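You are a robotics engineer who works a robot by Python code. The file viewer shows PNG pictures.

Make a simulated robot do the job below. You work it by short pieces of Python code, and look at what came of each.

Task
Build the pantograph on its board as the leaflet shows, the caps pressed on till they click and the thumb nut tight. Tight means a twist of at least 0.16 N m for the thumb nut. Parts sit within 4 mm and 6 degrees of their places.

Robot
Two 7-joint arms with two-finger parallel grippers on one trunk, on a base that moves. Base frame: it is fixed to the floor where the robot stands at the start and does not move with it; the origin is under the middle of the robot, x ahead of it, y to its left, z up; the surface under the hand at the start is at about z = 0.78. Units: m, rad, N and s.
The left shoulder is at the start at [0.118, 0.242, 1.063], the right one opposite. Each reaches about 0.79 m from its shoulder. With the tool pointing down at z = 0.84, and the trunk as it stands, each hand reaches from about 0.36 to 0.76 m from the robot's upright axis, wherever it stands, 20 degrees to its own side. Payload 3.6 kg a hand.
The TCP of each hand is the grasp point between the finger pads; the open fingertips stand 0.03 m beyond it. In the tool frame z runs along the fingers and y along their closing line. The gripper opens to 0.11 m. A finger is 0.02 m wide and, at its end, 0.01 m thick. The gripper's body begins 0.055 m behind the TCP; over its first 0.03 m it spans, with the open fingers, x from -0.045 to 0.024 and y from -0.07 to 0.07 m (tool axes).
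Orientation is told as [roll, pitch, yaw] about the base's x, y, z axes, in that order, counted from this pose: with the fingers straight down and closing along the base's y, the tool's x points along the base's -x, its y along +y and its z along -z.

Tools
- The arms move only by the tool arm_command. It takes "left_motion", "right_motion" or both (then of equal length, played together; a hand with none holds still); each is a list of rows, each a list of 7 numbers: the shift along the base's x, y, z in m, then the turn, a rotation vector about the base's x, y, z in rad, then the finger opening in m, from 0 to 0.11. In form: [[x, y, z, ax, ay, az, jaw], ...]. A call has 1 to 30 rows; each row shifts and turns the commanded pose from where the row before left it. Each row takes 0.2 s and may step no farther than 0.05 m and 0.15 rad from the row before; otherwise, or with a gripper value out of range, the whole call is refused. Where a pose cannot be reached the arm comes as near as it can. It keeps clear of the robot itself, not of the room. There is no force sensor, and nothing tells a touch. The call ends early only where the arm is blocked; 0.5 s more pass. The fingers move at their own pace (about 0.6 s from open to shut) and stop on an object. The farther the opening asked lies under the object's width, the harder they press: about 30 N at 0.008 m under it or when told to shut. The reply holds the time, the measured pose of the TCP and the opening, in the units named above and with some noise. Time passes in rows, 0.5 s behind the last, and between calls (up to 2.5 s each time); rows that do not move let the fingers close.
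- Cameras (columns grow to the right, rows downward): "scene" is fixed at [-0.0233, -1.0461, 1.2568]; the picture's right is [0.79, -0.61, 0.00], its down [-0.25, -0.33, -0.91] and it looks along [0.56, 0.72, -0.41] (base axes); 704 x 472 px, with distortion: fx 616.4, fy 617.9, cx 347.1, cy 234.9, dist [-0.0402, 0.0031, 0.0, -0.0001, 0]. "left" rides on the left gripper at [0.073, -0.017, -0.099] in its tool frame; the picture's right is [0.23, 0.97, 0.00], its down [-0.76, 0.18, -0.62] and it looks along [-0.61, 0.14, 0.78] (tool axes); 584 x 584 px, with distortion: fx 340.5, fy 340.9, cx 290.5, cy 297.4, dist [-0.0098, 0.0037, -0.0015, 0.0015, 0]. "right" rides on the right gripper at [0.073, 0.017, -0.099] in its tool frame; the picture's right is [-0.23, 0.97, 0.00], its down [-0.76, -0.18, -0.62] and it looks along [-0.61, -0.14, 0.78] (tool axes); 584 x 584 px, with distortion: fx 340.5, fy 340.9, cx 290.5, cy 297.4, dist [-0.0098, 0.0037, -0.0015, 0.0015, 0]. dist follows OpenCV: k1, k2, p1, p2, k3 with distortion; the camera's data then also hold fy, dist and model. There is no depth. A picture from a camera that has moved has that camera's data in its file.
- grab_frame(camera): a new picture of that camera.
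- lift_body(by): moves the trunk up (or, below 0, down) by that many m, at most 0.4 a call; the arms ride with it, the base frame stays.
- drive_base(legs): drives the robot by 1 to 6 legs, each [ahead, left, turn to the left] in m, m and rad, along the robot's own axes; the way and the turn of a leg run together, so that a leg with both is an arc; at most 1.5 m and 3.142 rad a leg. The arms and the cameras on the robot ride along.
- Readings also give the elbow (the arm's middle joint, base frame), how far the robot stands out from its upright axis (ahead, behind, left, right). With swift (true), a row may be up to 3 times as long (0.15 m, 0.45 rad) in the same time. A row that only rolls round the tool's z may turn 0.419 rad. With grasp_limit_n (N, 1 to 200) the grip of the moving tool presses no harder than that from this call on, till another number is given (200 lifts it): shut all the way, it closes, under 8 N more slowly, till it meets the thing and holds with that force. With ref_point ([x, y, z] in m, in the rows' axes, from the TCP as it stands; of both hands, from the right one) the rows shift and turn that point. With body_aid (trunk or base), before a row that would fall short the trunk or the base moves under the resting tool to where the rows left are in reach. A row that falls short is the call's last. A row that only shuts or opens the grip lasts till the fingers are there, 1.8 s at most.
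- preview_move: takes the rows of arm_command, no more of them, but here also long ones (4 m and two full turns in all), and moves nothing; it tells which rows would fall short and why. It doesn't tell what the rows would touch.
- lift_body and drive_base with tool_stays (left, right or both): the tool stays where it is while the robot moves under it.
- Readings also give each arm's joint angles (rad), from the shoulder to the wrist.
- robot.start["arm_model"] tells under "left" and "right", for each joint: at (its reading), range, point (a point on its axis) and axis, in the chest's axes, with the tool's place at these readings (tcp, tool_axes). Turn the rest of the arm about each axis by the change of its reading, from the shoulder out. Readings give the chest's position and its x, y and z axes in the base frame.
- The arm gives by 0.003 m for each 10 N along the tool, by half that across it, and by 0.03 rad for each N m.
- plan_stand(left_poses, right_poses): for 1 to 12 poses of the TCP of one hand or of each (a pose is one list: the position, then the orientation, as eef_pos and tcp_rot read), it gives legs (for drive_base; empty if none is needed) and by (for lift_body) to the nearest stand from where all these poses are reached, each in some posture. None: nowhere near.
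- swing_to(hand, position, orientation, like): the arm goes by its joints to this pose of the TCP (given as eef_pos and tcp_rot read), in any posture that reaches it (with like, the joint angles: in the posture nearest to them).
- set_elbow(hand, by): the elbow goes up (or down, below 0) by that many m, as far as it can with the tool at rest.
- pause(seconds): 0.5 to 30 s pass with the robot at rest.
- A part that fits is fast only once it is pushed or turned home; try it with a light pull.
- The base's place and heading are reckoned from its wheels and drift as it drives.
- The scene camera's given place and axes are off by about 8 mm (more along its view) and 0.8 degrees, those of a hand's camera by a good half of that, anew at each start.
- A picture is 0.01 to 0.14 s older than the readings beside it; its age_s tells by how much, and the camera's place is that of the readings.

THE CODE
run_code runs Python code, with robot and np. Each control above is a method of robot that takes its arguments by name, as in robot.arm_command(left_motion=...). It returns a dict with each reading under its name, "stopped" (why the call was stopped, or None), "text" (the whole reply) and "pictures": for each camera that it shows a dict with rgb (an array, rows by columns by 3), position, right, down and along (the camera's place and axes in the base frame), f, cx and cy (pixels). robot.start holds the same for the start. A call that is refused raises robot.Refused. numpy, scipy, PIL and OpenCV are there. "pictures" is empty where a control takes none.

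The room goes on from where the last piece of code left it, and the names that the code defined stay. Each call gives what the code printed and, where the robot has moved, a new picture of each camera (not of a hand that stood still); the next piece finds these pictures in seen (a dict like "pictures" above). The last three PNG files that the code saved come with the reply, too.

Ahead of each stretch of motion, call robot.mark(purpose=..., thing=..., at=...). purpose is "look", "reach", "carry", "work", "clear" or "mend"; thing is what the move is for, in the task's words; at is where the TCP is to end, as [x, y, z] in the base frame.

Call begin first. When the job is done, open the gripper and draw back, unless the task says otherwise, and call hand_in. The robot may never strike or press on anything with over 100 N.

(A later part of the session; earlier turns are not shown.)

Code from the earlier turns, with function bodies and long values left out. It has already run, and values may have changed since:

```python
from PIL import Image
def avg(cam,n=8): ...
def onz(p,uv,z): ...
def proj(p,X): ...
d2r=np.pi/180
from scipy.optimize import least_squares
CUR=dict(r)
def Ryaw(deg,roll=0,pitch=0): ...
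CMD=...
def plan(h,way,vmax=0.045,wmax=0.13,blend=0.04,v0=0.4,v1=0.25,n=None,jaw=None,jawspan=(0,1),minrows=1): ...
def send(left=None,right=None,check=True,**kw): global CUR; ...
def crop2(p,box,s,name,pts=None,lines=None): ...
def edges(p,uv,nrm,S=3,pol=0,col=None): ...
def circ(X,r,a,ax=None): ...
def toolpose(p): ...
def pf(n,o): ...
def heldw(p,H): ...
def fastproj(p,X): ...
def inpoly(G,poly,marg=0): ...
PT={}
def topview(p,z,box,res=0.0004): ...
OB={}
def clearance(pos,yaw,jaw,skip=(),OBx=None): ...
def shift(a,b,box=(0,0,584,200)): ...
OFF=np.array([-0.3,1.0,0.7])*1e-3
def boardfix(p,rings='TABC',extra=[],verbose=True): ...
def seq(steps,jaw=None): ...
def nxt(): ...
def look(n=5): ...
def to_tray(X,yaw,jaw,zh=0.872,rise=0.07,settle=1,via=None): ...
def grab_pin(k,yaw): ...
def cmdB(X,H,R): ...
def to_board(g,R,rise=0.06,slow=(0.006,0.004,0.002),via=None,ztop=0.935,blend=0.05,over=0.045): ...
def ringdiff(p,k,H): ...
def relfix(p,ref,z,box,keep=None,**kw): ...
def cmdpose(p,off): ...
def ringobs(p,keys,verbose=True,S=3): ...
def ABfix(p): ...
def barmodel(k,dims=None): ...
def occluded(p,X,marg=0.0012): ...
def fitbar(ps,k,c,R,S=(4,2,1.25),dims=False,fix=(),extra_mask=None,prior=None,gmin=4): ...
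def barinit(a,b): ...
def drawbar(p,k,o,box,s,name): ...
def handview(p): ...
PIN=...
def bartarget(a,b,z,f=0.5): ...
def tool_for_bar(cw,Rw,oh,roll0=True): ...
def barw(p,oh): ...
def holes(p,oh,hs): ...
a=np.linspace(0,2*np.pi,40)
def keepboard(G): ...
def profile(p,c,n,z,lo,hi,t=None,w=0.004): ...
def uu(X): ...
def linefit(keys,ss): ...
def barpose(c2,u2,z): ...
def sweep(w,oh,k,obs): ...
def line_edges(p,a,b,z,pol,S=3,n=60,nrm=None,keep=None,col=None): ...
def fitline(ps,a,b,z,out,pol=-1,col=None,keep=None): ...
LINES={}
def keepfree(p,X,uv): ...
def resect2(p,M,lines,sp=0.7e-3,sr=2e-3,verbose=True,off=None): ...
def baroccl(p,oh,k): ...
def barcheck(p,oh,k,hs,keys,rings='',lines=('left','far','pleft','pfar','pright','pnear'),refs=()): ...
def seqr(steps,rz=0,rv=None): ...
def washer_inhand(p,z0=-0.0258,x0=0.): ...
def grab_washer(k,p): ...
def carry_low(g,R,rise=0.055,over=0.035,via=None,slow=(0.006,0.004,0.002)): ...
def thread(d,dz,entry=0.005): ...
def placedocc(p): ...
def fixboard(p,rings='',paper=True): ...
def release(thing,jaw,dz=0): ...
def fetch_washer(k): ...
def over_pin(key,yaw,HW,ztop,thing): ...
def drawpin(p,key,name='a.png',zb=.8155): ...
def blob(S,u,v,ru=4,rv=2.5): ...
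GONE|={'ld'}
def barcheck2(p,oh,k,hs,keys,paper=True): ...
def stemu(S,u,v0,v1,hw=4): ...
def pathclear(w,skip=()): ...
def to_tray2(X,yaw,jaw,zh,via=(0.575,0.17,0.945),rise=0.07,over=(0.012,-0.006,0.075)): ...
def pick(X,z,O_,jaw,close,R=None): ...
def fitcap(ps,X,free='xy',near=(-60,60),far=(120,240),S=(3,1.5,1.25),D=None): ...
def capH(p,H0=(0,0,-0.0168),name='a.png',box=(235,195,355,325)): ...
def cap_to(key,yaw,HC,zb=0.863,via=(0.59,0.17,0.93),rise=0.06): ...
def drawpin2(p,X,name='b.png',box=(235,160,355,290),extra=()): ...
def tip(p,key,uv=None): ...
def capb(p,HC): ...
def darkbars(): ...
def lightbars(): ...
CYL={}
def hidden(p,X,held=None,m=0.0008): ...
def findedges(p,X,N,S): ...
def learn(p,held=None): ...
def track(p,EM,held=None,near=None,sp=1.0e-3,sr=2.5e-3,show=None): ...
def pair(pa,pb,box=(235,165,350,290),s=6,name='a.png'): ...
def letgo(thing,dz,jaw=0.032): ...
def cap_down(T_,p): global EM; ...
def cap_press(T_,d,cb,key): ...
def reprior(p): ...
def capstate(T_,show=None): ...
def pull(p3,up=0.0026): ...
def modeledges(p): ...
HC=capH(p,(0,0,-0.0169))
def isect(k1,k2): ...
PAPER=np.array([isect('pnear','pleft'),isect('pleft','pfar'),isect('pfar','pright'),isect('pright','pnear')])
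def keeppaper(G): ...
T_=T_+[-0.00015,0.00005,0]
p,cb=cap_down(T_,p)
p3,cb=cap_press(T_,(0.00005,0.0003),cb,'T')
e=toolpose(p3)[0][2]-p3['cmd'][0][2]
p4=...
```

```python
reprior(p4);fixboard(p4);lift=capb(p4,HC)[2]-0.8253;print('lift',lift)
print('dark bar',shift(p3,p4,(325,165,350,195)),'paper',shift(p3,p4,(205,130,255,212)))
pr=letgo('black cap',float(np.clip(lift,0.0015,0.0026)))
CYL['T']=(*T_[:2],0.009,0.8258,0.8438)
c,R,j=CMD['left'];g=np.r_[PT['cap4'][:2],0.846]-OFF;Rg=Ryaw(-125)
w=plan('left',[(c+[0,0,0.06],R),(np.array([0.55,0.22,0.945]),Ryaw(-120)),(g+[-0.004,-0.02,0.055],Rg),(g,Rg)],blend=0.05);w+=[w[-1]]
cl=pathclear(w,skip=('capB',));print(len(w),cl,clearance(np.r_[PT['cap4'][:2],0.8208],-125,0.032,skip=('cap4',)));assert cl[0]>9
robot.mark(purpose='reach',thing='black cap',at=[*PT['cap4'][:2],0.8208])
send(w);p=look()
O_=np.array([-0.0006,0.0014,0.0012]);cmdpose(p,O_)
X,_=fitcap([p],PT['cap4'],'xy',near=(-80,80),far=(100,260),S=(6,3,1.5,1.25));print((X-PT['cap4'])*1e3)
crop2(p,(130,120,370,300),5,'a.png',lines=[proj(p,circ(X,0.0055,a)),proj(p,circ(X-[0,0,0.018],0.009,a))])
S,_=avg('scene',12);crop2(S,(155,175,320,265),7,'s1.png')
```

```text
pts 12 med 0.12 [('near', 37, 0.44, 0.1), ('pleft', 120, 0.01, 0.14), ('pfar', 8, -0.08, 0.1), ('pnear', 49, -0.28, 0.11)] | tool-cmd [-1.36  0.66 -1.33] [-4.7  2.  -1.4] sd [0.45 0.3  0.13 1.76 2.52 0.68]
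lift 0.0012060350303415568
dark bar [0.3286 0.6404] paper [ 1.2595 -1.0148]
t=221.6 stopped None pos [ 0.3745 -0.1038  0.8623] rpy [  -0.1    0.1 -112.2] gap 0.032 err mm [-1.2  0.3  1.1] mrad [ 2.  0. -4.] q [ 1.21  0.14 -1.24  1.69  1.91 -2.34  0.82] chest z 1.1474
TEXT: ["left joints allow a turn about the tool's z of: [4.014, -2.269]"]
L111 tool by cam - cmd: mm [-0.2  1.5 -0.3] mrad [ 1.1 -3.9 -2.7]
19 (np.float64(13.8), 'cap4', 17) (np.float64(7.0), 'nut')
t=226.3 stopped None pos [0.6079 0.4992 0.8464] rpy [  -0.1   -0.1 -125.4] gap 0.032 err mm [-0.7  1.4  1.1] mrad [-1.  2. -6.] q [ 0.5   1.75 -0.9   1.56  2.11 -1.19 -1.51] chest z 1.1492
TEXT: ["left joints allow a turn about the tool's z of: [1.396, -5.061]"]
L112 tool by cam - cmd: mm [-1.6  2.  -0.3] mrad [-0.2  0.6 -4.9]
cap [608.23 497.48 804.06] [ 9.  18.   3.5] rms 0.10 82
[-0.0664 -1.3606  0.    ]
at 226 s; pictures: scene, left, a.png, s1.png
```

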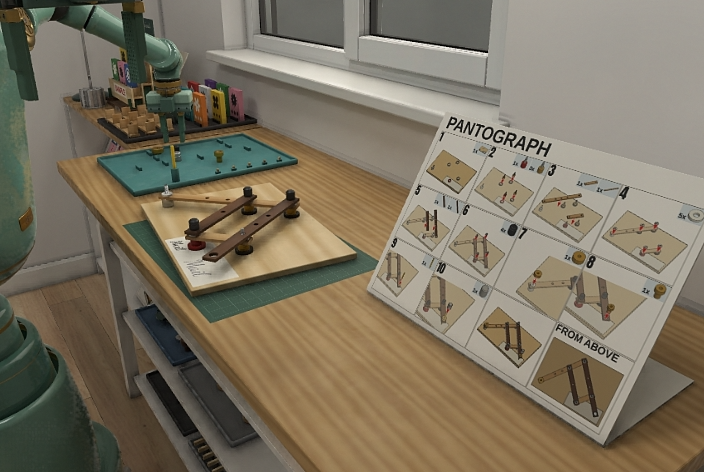

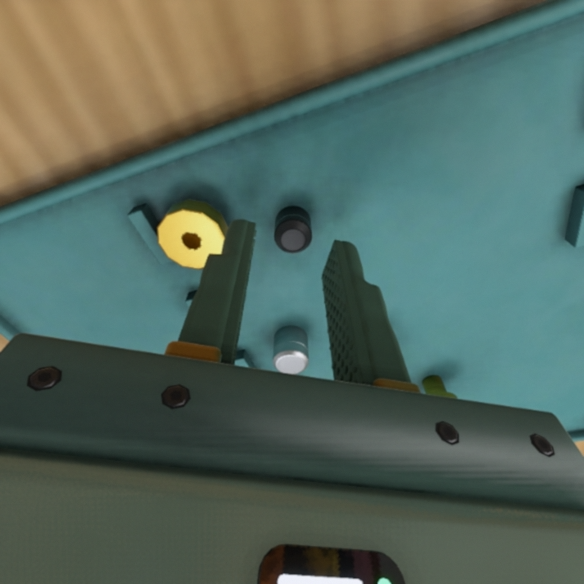

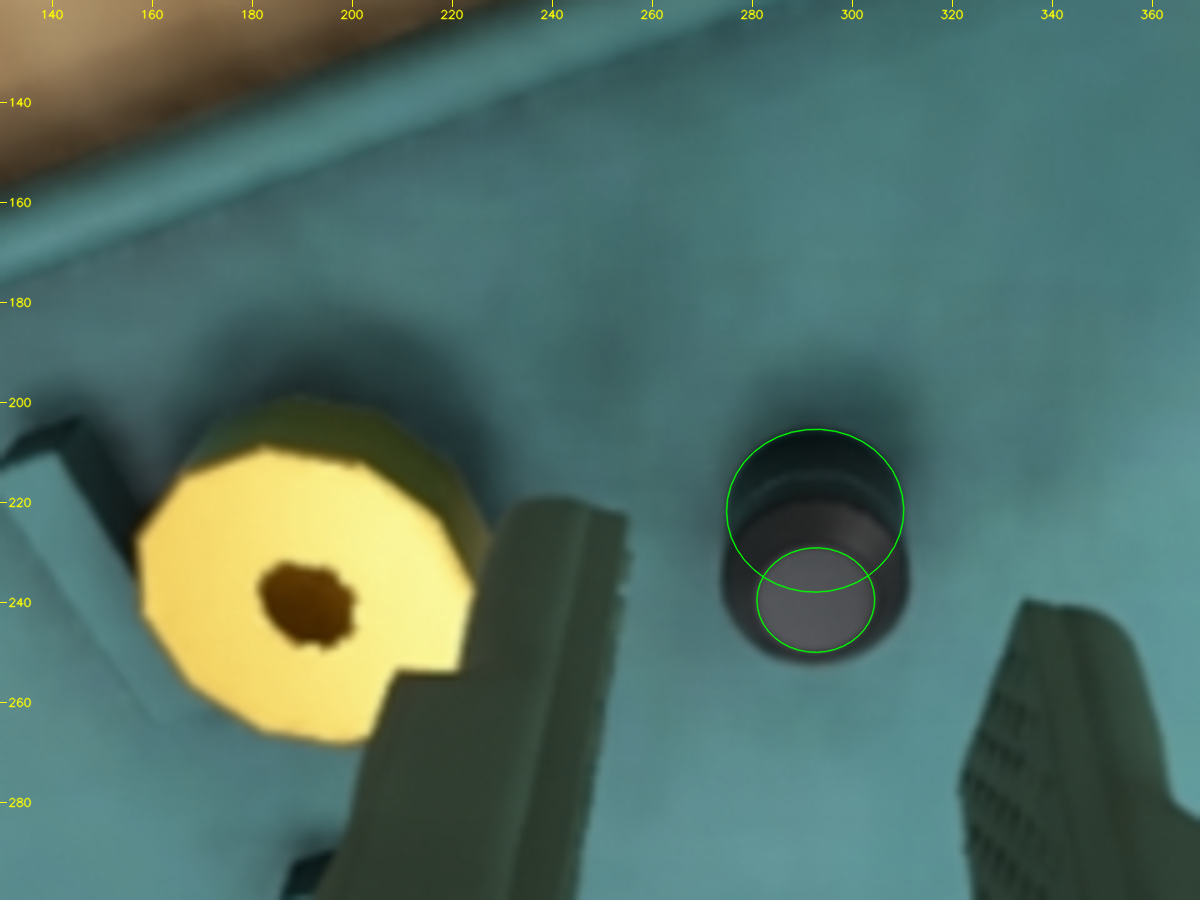

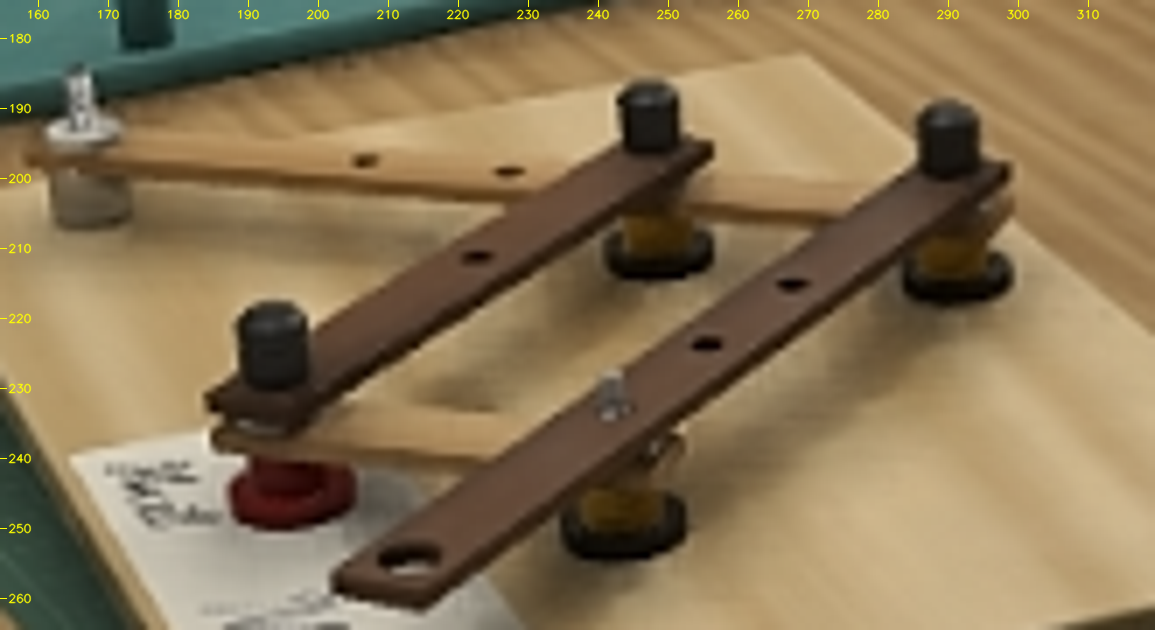

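```python
pn1=p;print('nut',onz(p,(191,240.5),0.801),PT['nut'])
p=pick(X,0.8208,O_-[0.0002,0.0002,0.0002],0.026,0.009);pgrip=p;pn2=p
HC=capH(p,(0,0,-0.0169));HELD=(HC,0.009,0.018);GONE.add('cap4')
assert 0.0165<CUR['left_finger_gap']<0.0185 and np.abs(HC[:2]).max()<0.002
w=cap_to('C',-115,HC,rise=0.07,via=(0.56,0.22,0.945))
cl=pathclear(w,skip=('capB','cap4'));print(cl);assert cl[0]>8
robot.mark(purpose='carry',thing='black cap',at=[*PIN['C'],0.861])
send(w);p=look();p1=p
fixboard(p);T_=tip(p,'C');cb=capb(p,HC);print('cap bottom',cb,'tip-cap',(T_-cb)*1e3)
drawpin2(p,T_,extra=[proj(p,circ(heldw(p,HC),0.0055,a))]);
```

```text
nut [0.5623 0.5137 0.801 ] [0.5587 0.5174 0.8014]
t=227.9 stopped None pos [0.609  0.4977 0.8195] rpy [  -0.1   -0.1 -125.4] gap 0.0172 err mm [-0.   1.4 -0.3] mrad [-1.  2. -6.] q [ 0.49  1.69 -0.9   1.52  2.06 -1.16 -1.51] chest z 1.1492
TEXT: ["left joints allow a turn about the tool's z of: [1.396, -5.061]"]
L113 tool by cam - cmd: mm [-0.3  0.4  0.3] mrad [-1.2  1.7 -3.1]
cap [ -0.26   0.42 -16.9 ] [ 9.  18.   3.5] rms 0.19 44
(np.float64(18.9), 'nut', 0)
t=232.5 stopped None pos [ 0.4298 -0.1738  0.9001] rpy [   0.    -0.1 -115.4] gap 0.0172 err mm [-0.6  0.4  1.9] mrad [-2.  1. -7.] q [ 1.32 -0.06 -1.11  1.24  1.85 -2.34  0.49] chest z 1.1494
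TEXT: ["left joints allow a turn about the tool's z of: [3.665, -2.618]"]
L114 tool by cam - cmd: mm [-0.   1.   2.5] mrad [-3.1 -1.8 -7.6]
pts 26 med 0.10 [('far', 25, -0.03, 0.1), ('near', 47, 0.87, 0.09), ('pfar', 14, -0.07, 0.1), ('pright', 7, -0.08, 0.04), ('pnear', 103, -0.29, 0.12)] | tool-cmd [-0.33  0.15  0.51] [-1.7  1.7 -6.8] sd [0.13 0.23 0.11 0.92 0.5  0.58]
C tip [ 430.81 -172.97  835.  ] r 2.50 rms 0.20 vs PIN [ 0.31 -0.07]
cap bottom [ 0.4305 -0.174   0.8638] tip-cap [  0.304    1.048  -28.8053]
at 232 s; pictures: scene, left, a.png, b.png
```

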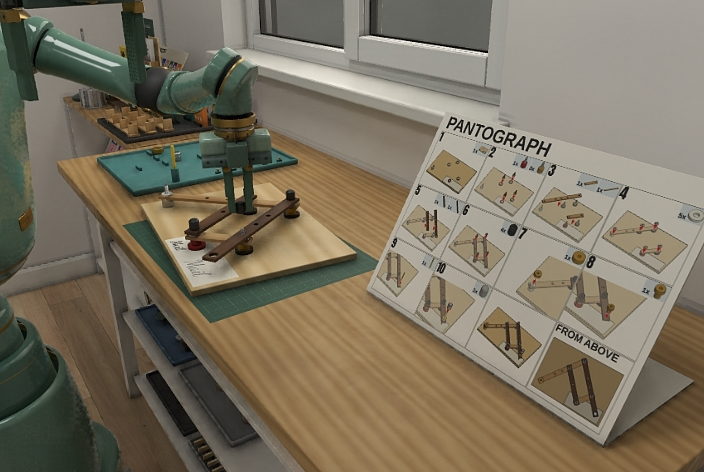

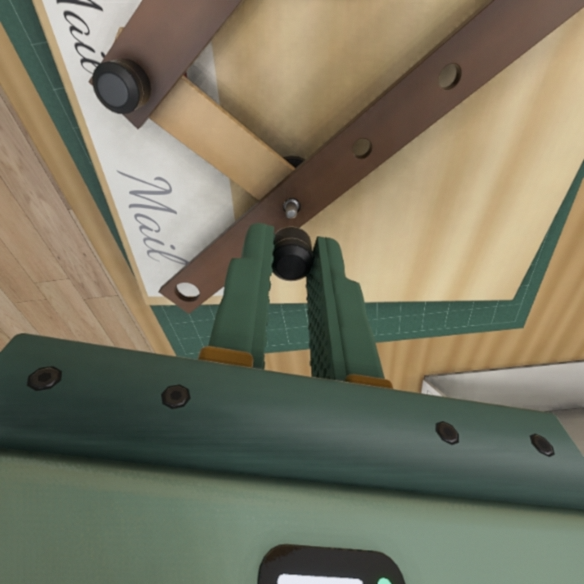

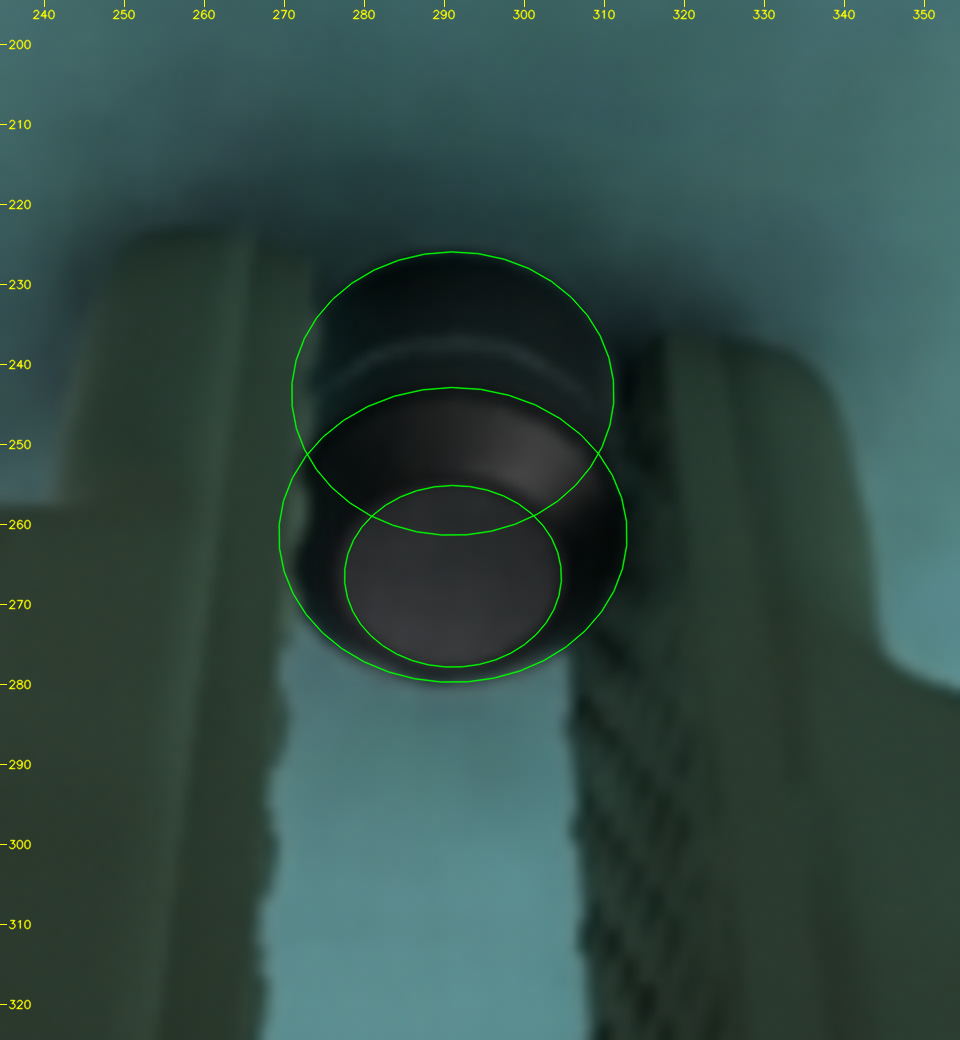

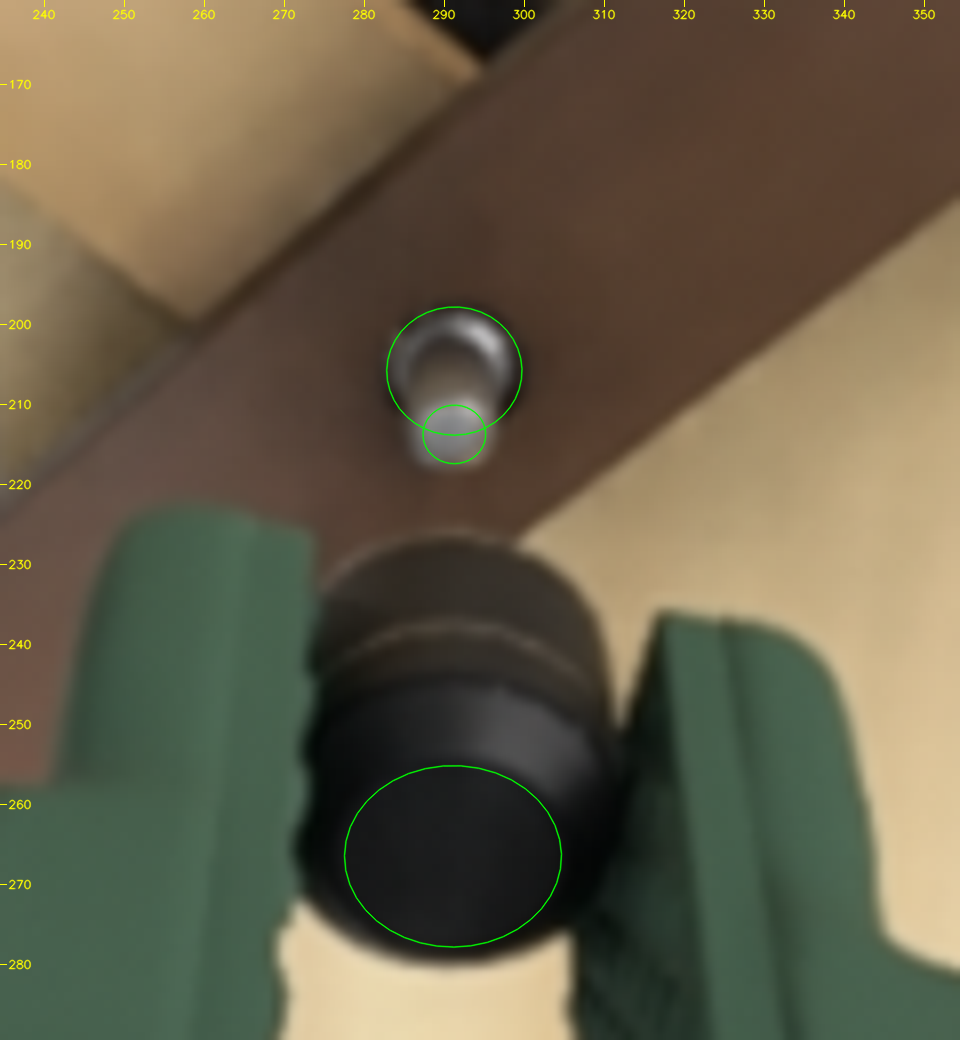

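```python
pC1=p
p,cb=cap_down(T_,p);d1=T_-cb
fixboard(p);d2=T_-capb(p,HC);print('by lines',d2*1e3)
```

```text
t=234.5 stopped None pos [ 0.4312 -0.1743  0.8713] rpy [  -0.1   -0.1 -115.4] gap 0.0172 err mm [ 0.2 -0.6 -0.1] mrad [-1.  2. -7.] q [ 1.26 -0.07 -1.09  1.23  1.75 -2.3   0.44] chest z 1.1475
TEXT: ["left joints allow a turn about the tool's z of: [3.491, -2.618]"]
L115 tool by cam - cmd: mm [-1.2  1.8  0.1] mrad [-1.9  1.5 -6.7]
track n 267 rms 0.13 tool-cmd [-1.1   1.09 -0.53] [-2.7  1.  -6.3]
cap bottom [ 0.4304 -0.1727  0.836 ] tip-cap [ 0.41 -0.28 -0.96] shift in hand [-0.4914 -0.093 ]
pts 26 med 0.07 [('far', 14, -0.01, 0.09), ('near', 24, 1.12, 0.09), ('pfar', 14, -0.13, 0.09), ('pnear', 99, -0.27, 0.07)] | tool-cmd [-0.91  1.14 -0.71] [-3.7  4.6 -6.7] sd [0.13 0.27 0.14 1.14 0.69 0.68]
by lines [ 0.3473 -0.2964 -0.7814]
at 235 s; pictures: scene, left, a.png
```

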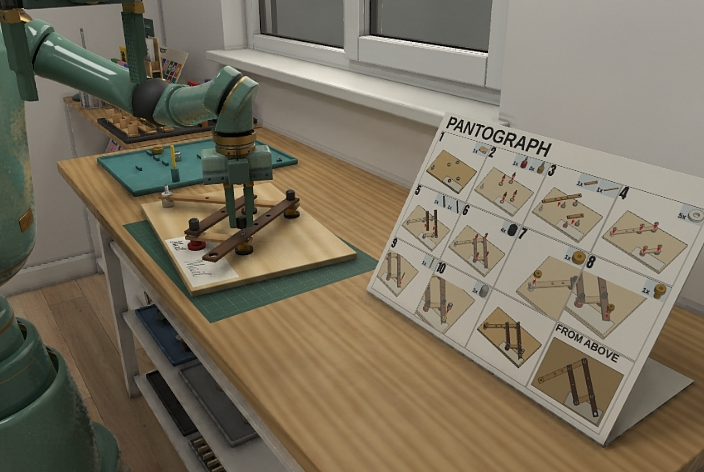

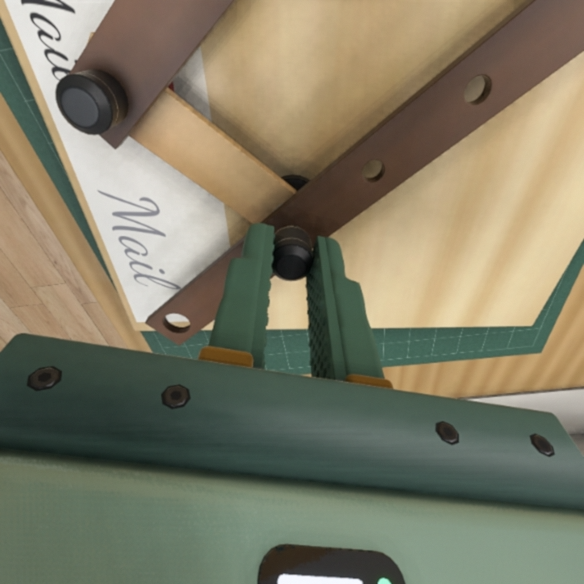

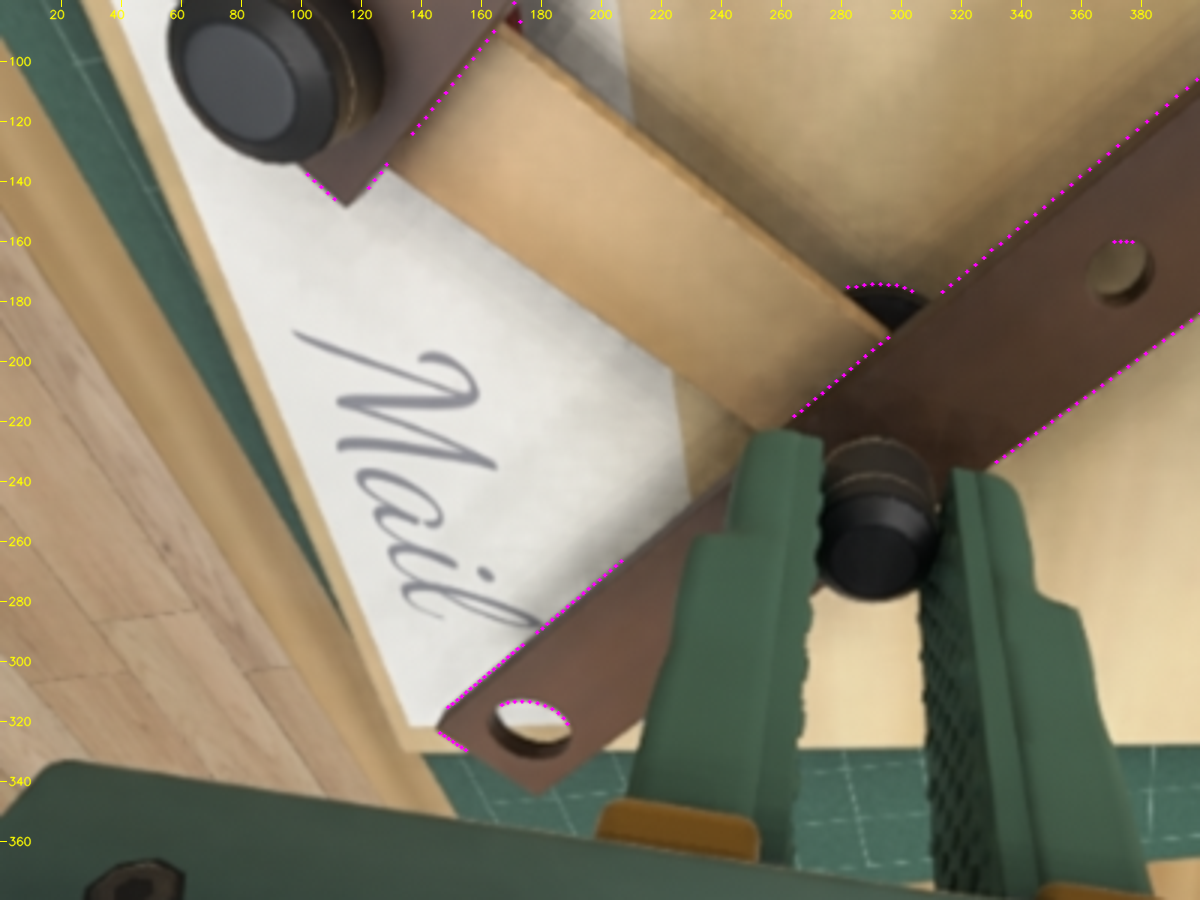

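```python
pC2=p
p3,cb=cap_press(T_,(0.0003,-0.0002),cb,'C')
e=toolpose(p3)[0][2]-p3['cmd'][0][2]
if abs(cb[2]-0.8256)<0.0009 and e>0.005:
    p4=pull(p3,up=0.0032)
    reprior(p4);fixboard(p4);lift=capb(p4,HC)[2]-cb[2];print('lift',lift)
    print('dark bar',shift(p3,p4,(335,150,400,230)),'paper',shift(p3,p4,(85,190,150,300)))
    pair(p3,p4,box=(130,160,400,360),s=3,name='b.png')
```

```text
t=235.7 stopped None pos [ 0.4297 -0.1732  0.8665] rpy [  -0.1   -0.1 -115.4] gap 0.0172 err mm [-1.6  0.7  1.6] mrad [-1.  2. -7.] q [ 1.25 -0.07 -1.09  1.22  1.72 -2.28  0.42] chest z 1.1476
TEXT: ["left joints allow a turn about the tool's z of: [3.316, -2.618]"]
L116 tool by cam - cmd: mm [-1.2  1.4 -0.5] mrad [-1.9  0.2 -8.4]
track n 256 rms 0.12 tool-cmd [-1.38  1.15  0.2 ] [-1.6  1.1 -4.7]
cap bottom [ 0.4304 -0.1728  0.8302] tip-cap [ 0.39 -0.18  4.76] shift in hand [-0.5573 -0.0868]
t=236.8 stopped None pos [ 0.429  -0.1749  0.8611] rpy [   0.3   -0.1 -115.5] gap 0.0172 err mm [-2.5 -0.9  8.1] mrad [-4. -4. -8.] q [ 1.24 -0.07 -1.09  1.21  1.69 -2.26  0.39] chest z 1.1474
TEXT: ["left joints allow a turn about the tool's z of: [3.316, -2.618]"]
L117 tool by cam - cmd: mm [-1.3  1.2  6.7] mrad [ -7.1  -2.7 -10. ]
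track n 255 rms 0.16 tool-cmd [-1.39  0.96  7.13] [-6.8 -2.3 -6.7]
cap bottom [ 0.4307 -0.1732  0.8252] tip-cap [0.09 0.28 9.77] shift in hand [-0.5882 -0.085 ]
t=237.7 stopped None pos [ 0.4295 -0.1746  0.863 ] rpy [   0.2    0.  -115.4] gap 0.0172 err mm [-2.  -0.6 -0.3] mrad [-1. -3. -7.] q [ 1.24 -0.07 -1.09  1.22  1.71 -2.27  0.41] chest z 1.1472
TEXT: ["left joints allow a turn about the tool's z of: [3.316, -2.618]"]
L118 tool by cam - cmd: mm [-1.7  2.  -0.5] mrad [-1.8 -0.7 -6.5]
ring [-0.1251 -0.8063] bar end [ 0.0278 -0.1809]
pts 25 med 0.07 [('far', 11, 0.0, 0.11), ('near', 22, 1.14, 0.05), ('pfar', 10, -0.13, 0.11), ('pnear', 91, -0.31, 0.13)] | tool-cmd [-1.39  1.04 -1.85] [-3.6  2.7 -5.2] sd [0.13 0.27 0.15 1.19 0.74 0.71]
lift 0.0013428506241780491
dark bar [-0.07   -0.3002] paper [ 1.7839 -1.7789]
at 238 s; pictures: scene, left, a.png, b.png
```

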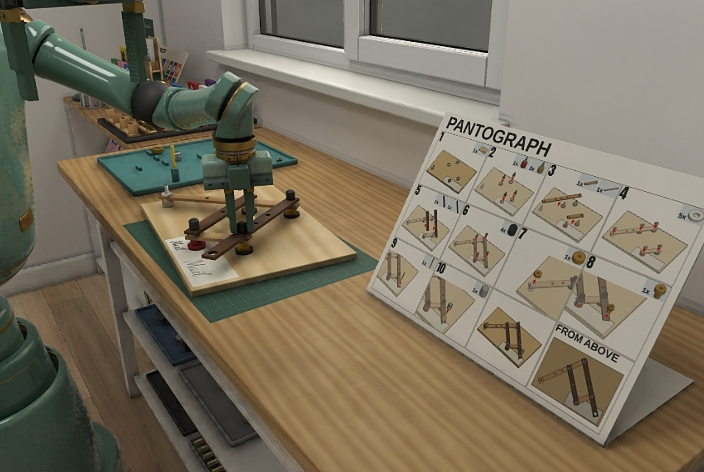

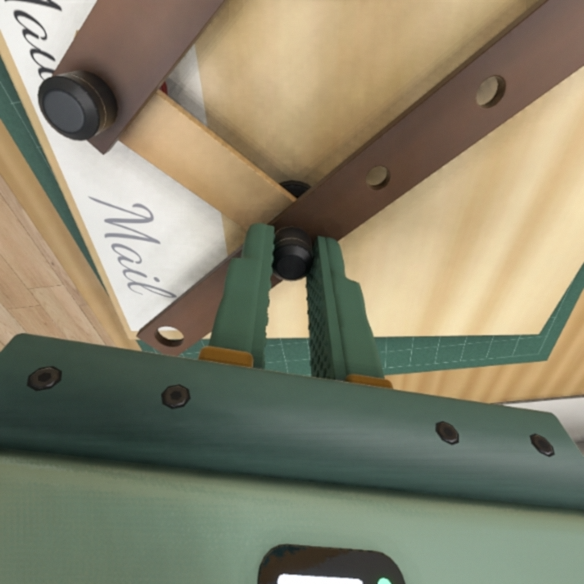

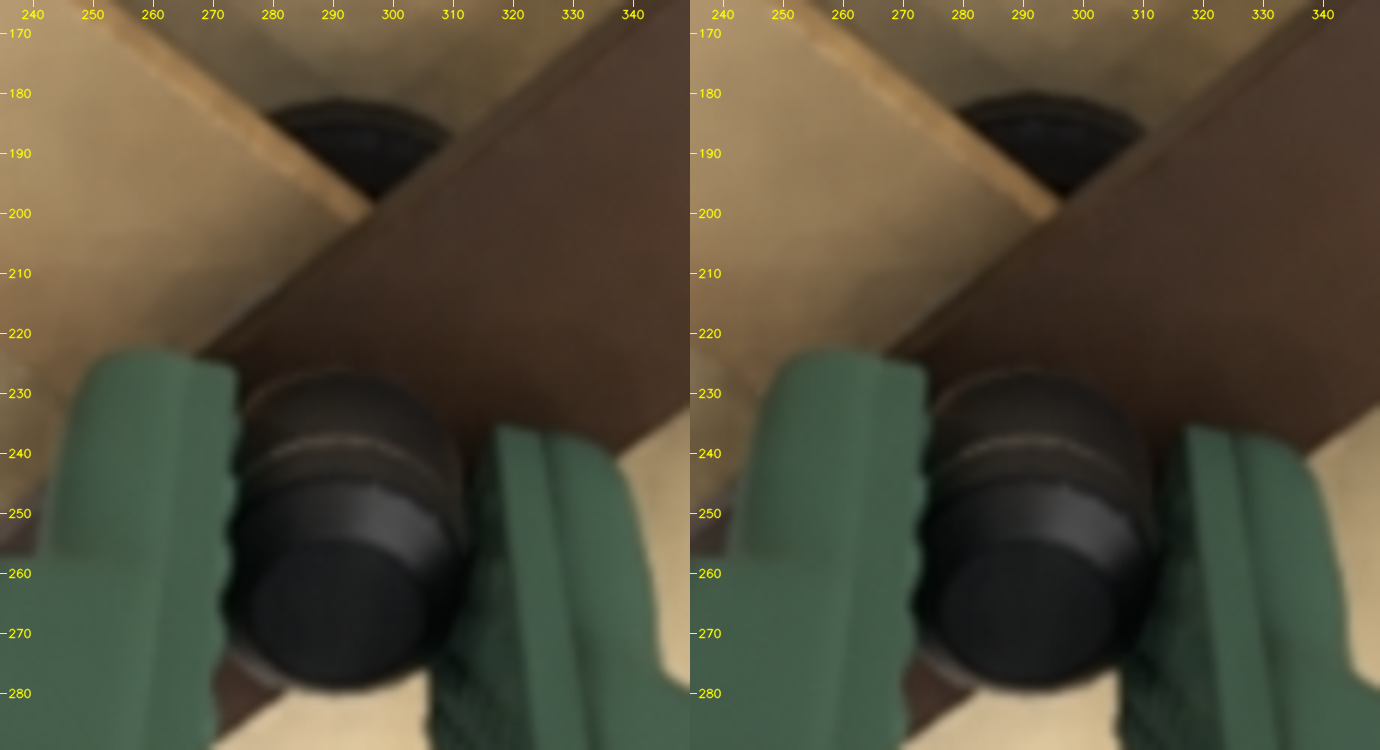

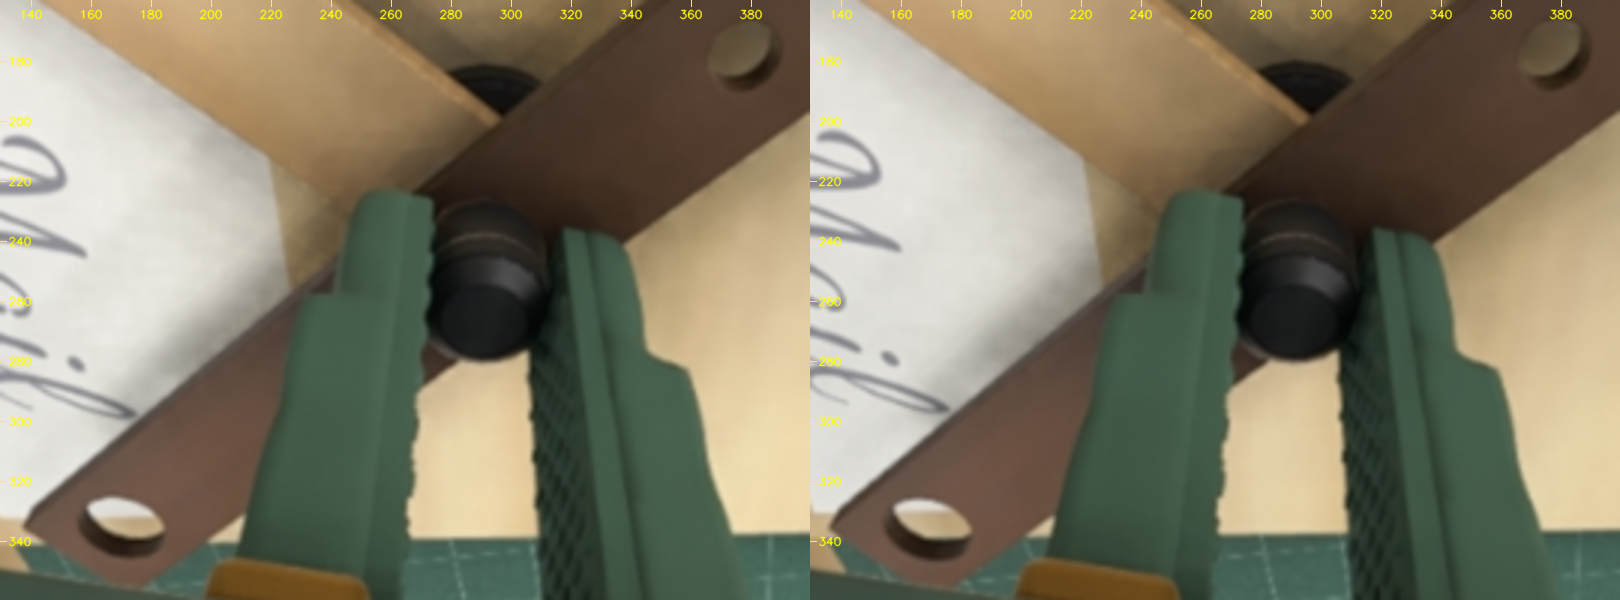

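```python
pr=letgo('black cap',0.0026)
CYL['C']=(*T_[:2],0.009,0.8258,0.8438)
cmdpose(pn2,np.array([-0.0005,0.0012,0.0010]))
def polypts(X,ap,ph,z,ts=(-0.3,-0.15,0,0.15,0.3)):
    an=ph+np.arange(12)*np.pi/6;n=np.c_[np.cos(an),np.sin(an)];t=np.c_[-n[:,1],n[:,0]];w_=2*ap*np.tan(np.pi/12)
    P_=np.concatenate([X[:2]+n*ap+t*w_*s for s in ts]);N=np.concatenate([n]*len(ts));return np.c_[P_,np.full(len(P_),z)],np.c_[N,np.zeros(len(N))]
def polyline(X,ap,ph,z):
    an=ph+(np.arange(13)+.5)*np.pi/6;r=ap/np.cos(np.pi/12);return np.c_[X[0]+r*np.cos(an),X[1]+r*np.sin(an),np.full(13,z)]
def fitnut(ps,X,ap,ph,free='xyzap',S=(5,3,1.5,1.25),col=[0.6,0.6,0.0]):
    x0=np.r_[np.array(X)*1e3,ap*1e3,ph*100];fr=['xyzap'.index(c) for c in free]
    for it,s in enumerate(S):
        E=[]
        for p in ps:
            P_,N=polypts(x0[:3]*1e-3,x0[3]*1e-3,x0[4]/100,x0[2]*1e-3);i=np.where(~occluded(p,P_))[0];P_,N=P_[i],N[i]
            uv=np.stack(fastproj(p,P_),1);t2=np.stack(fastproj(p,P_+np.cross(N,[0,0,1.])*1e-4),1)-uv;n=np.c_[t2[:,1],-t2[:,0]];n/=np.linalg.norm(n,axis=1,keepdims=True)
            n*=np.sign(np.sum(n*(np.stack(fastproj(p,P_+N*1e-4),1)-uv),1))[:,None];e,g,ok=edges(p,uv,n,s,-1,col);ok&=g>5;E.append((p,i[ok],e[ok],n[ok]))
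        def f(y):
            x=x0.copy();x[fr]=y;P_,_=polypts(x[:3]*1e-3,x[3]*1e-3,x[4]/100,x[2]*1e-3)
            return np.concatenate([np.sum((np.stack(fastproj(p,P_[i]),1)-e)*n,1) for p,i,e,n in E])
        o=least_squares(f,x0[fr],loss='cauchy',f_scale=0.3 if it>1 else 1.0);x0[fr]=o.x
    print('nut',np.round(x0[:4],2),'flat normal %.2f deg'%(x0[4]/100/d2r),'rms %.2f'%(np.median(np.abs(o.fun))*1.48),len(o.fun));return x0[:3]*1e-3,x0[3]*1e-3,x0[4]/100
v1=onz(pn1,(182,208.5),0.804);v2=onz(pn1,(202,212),0.804);c0=onz(pn1,(191,240.5),0.804);m=(v1+v2)/2-c0;ph=np.arctan2(m[1],m[0]);print(c0,np.linalg.norm(m),ph/d2r)
NX,NA,NP=fitnut([pn1],c0,np.linalg.norm(m),ph,'xyap')
NX2,NA2,NP2=fitnut([pn1,pn2],NX,NA,NP,'xyzap')
ims=[crop2(q,bx,7,None,lines=[proj(q,polyline(NX2,NA2,NP2,z)) for z in(NX2[2],0.7856)]) for q,bx in((pn1,(120,180,240,290)),(pn2,(100,200,220,310)))]
Image.fromarray(np.hstack(ims)).save('a.png')
```

```text
t=238.6 stopped None pos [ 0.4293 -0.1739  0.8624] rpy [   0.1    0.1 -115.2] gap 0.0317 err mm [-2.2  0.1  1.7] mrad [ 0. -1. -3.] q [ 1.24 -0.07 -1.09  1.21  1.71 -2.27  0.41] chest z 1.1473
TEXT: ["left joints allow a turn about the tool's z of: [3.316, -2.618]"]
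L119 tool by cam - cmd: mm [-1.9  0.6 -0.1] mrad [ 1.3  0.8 -0.1]
[0.5639 0.5149 0.804 ] 0.01540332378993523 55.97379743541291
nut [564.11 514.81 804.    15.28] flat normal 56.40 deg rms 0.28 36
nut [562.25 513.52 800.44  15.63] flat normal 56.55 deg rms 0.28 74
at 239 s; pictures: scene, left, a.png
```

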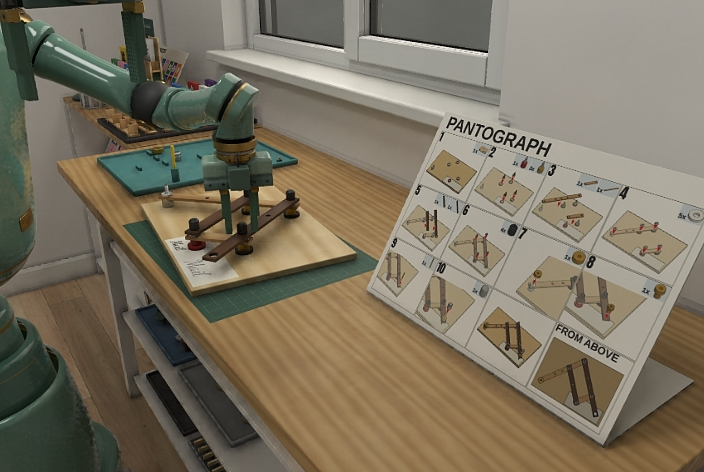

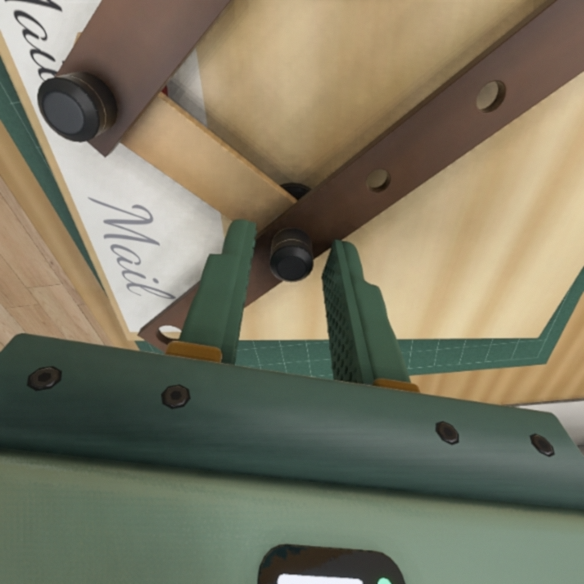

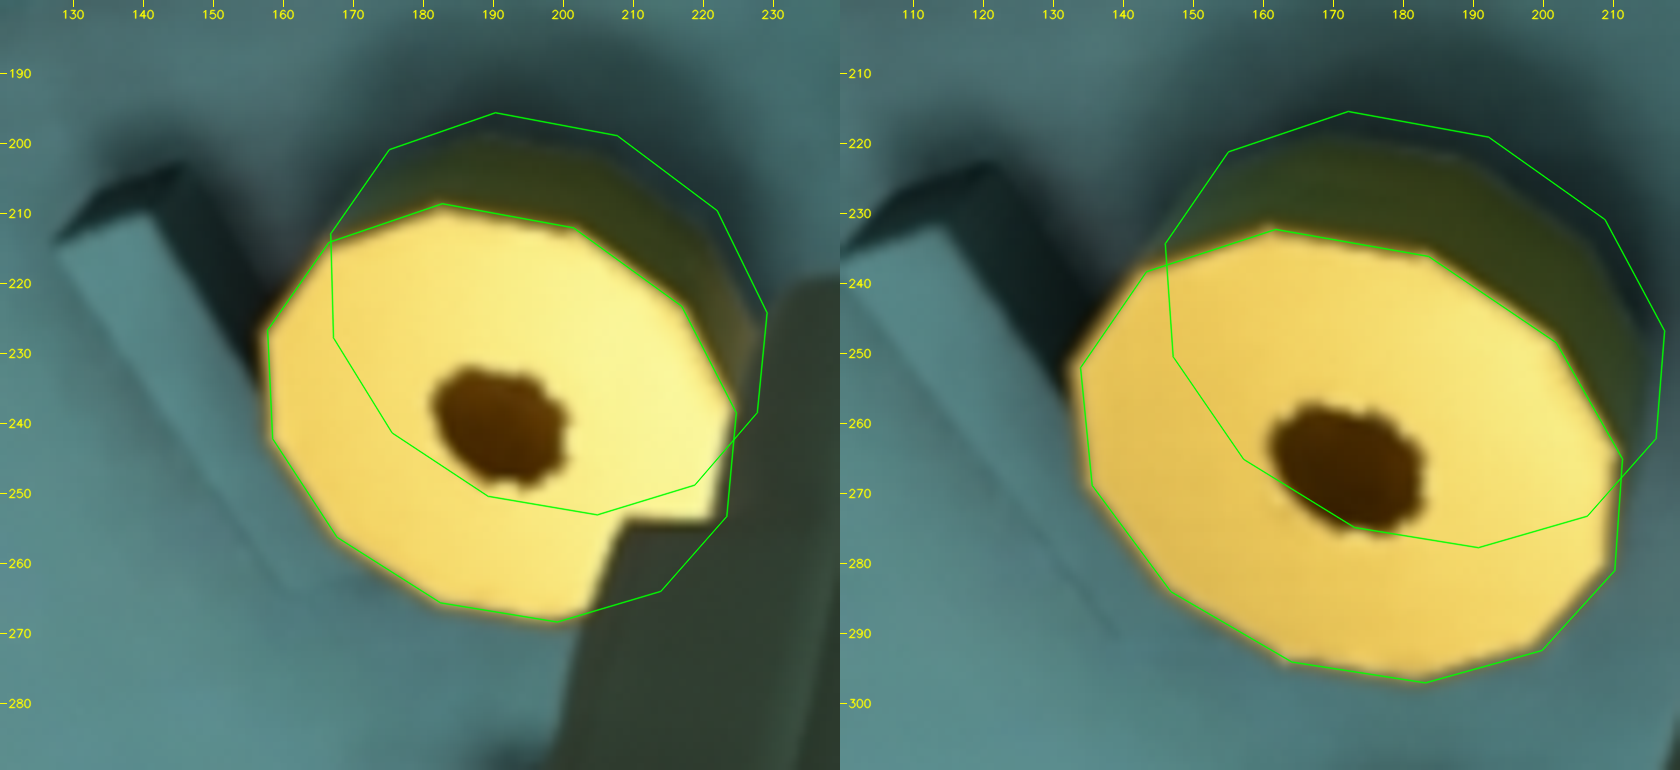

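```python
NX,NA,NP=fitnut([pn1],[0.5607,0.5125,0.7976],0.016,NP2,'xyap')
ims=[topview(q,z,(0.51,0.63,0.46,0.57),0.00015) for q,z in((pn1,0.7965),(pn1,0.7856))]
Image.fromarray(np.hstack(ims)).save('a.png')
crop2(pn1,(60,110,300,320),5,'b.png',lines=[proj(pn1,polyline(NX,NA,NP,z)) for z in(NX[2],0.7856)])
for uv in[(127,214),(141,210),(161,265)]:print(onz(pn1,uv,0.7946))
print(onz(pn1,(146,202.5),0.7856))
```

```text
nut [560.81 512.26 797.6   15.98] flat normal 56.40 deg rms 0.28 36
[0.5384 0.5348 0.7946]
[0.5459 0.534  0.7946]
[0.5363 0.5046 0.7946]
[0.5452 0.5341 0.7856]
at 239 s; pictures: a.png, b.png
```

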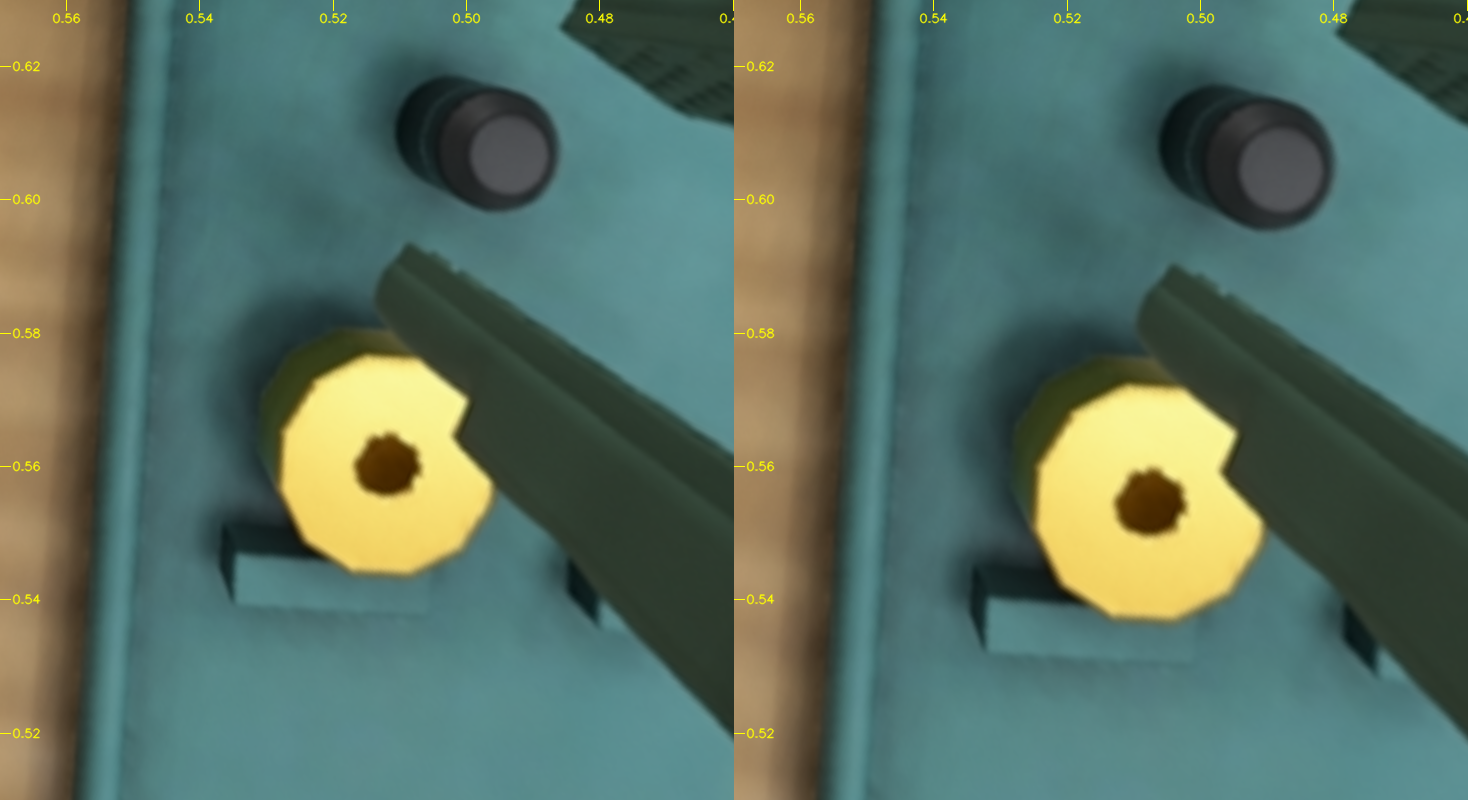

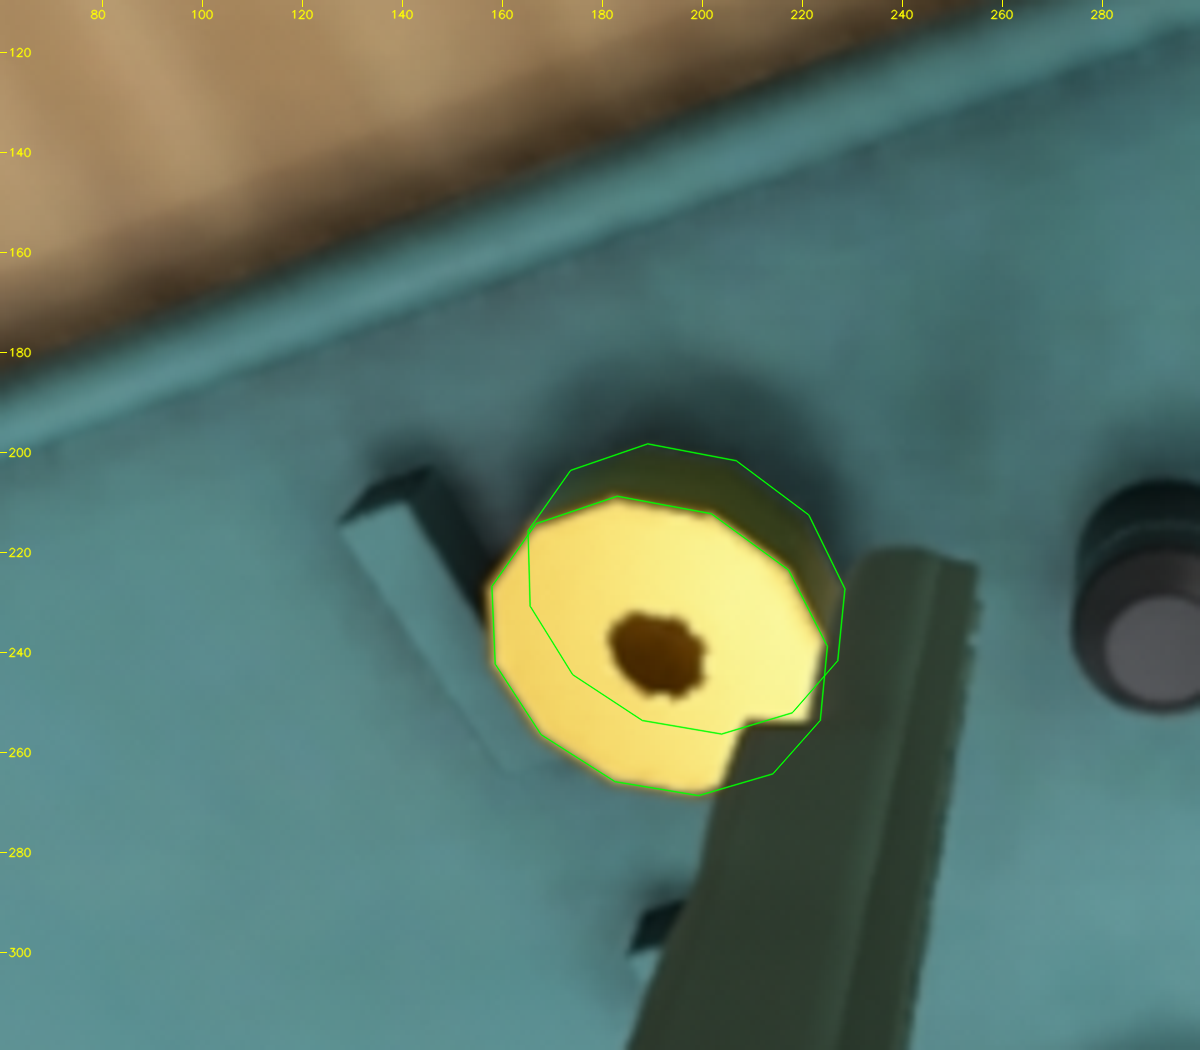

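```python
OB['nut']=polyline(NX,NA,NP,0.7976)
OB['rest2']=np.array([[x_+(y_-0.52)*0.07,y_,0.795] for x_ in(0.537,0.545) for y_ in np.linspace(0.504,0.535,8)])
c,R,j=CMD['left'];Rg=Ryaw(-3.6);O_=np.array([-0.0006,0.0014,0.0010]);g=np.r_[NX[:2],0.842]-O_
w=plan('left',[(c+[0,0,0.06],R),(np.array([0.555,0.22,0.95]),Ryaw(-50)),(g+[0,-0.02,0.06],Rg),(g,Rg)],blend=0.05,jaw=0.042,jawspan=(0.2,0.6));w+=[w[-1]]
cl=pathclear(w,skip=('capB',));print(len(w),cl,clearance(np.r_[NX[:2],0.818],-3.6,0.040,skip=('nut',)));assert cl[0]>9
robot.mark(purpose='reach',thing='thumb nut',at=[*NX[:2],0.818])
send(w);p=look();cmdpose(p,O_)
NX3,NA3,NP3=fitnut([p],NX,0.016,NP,'xyap',S=(8,5,3,1.5,1.25))
crop2(p,(200,150,400,330),6,'a.png',lines=[proj(p,polyline(NX3,NA3,NP3,z)) for z in(NX3[2],0.7856)])
S,_=avg('scene',12);crop2(S,(155,175,320,265),7,'s1.png')
```

```text
21 (np.float64(14.3), 'rim', 19) (np.float64(4.7), 'rim')
t=243.8 stopped None pos [0.5594 0.5097 0.8427] rpy [ 0.1 -0.2 -3.9] gap 0.0423 err mm [-2.  -1.2  1.7] mrad [ 2. -4. -5.] q [ 1.03  1.84 -1.42  1.73  2.   -1.17  0.65] chest z 1.1492
TEXT: ["left joints allow a turn about the tool's z of: [3.665, -2.443]"]
L120 tool by cam - cmd: mm [-0.1 -1.1  1.6] mrad [-0.1 -4.1 -6.5]
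nut [562.79 515.71 797.6   16.29] flat normal 55.13 deg rms 0.18 18
at 244 s; pictures: scene, left, a.png, s1.png
```

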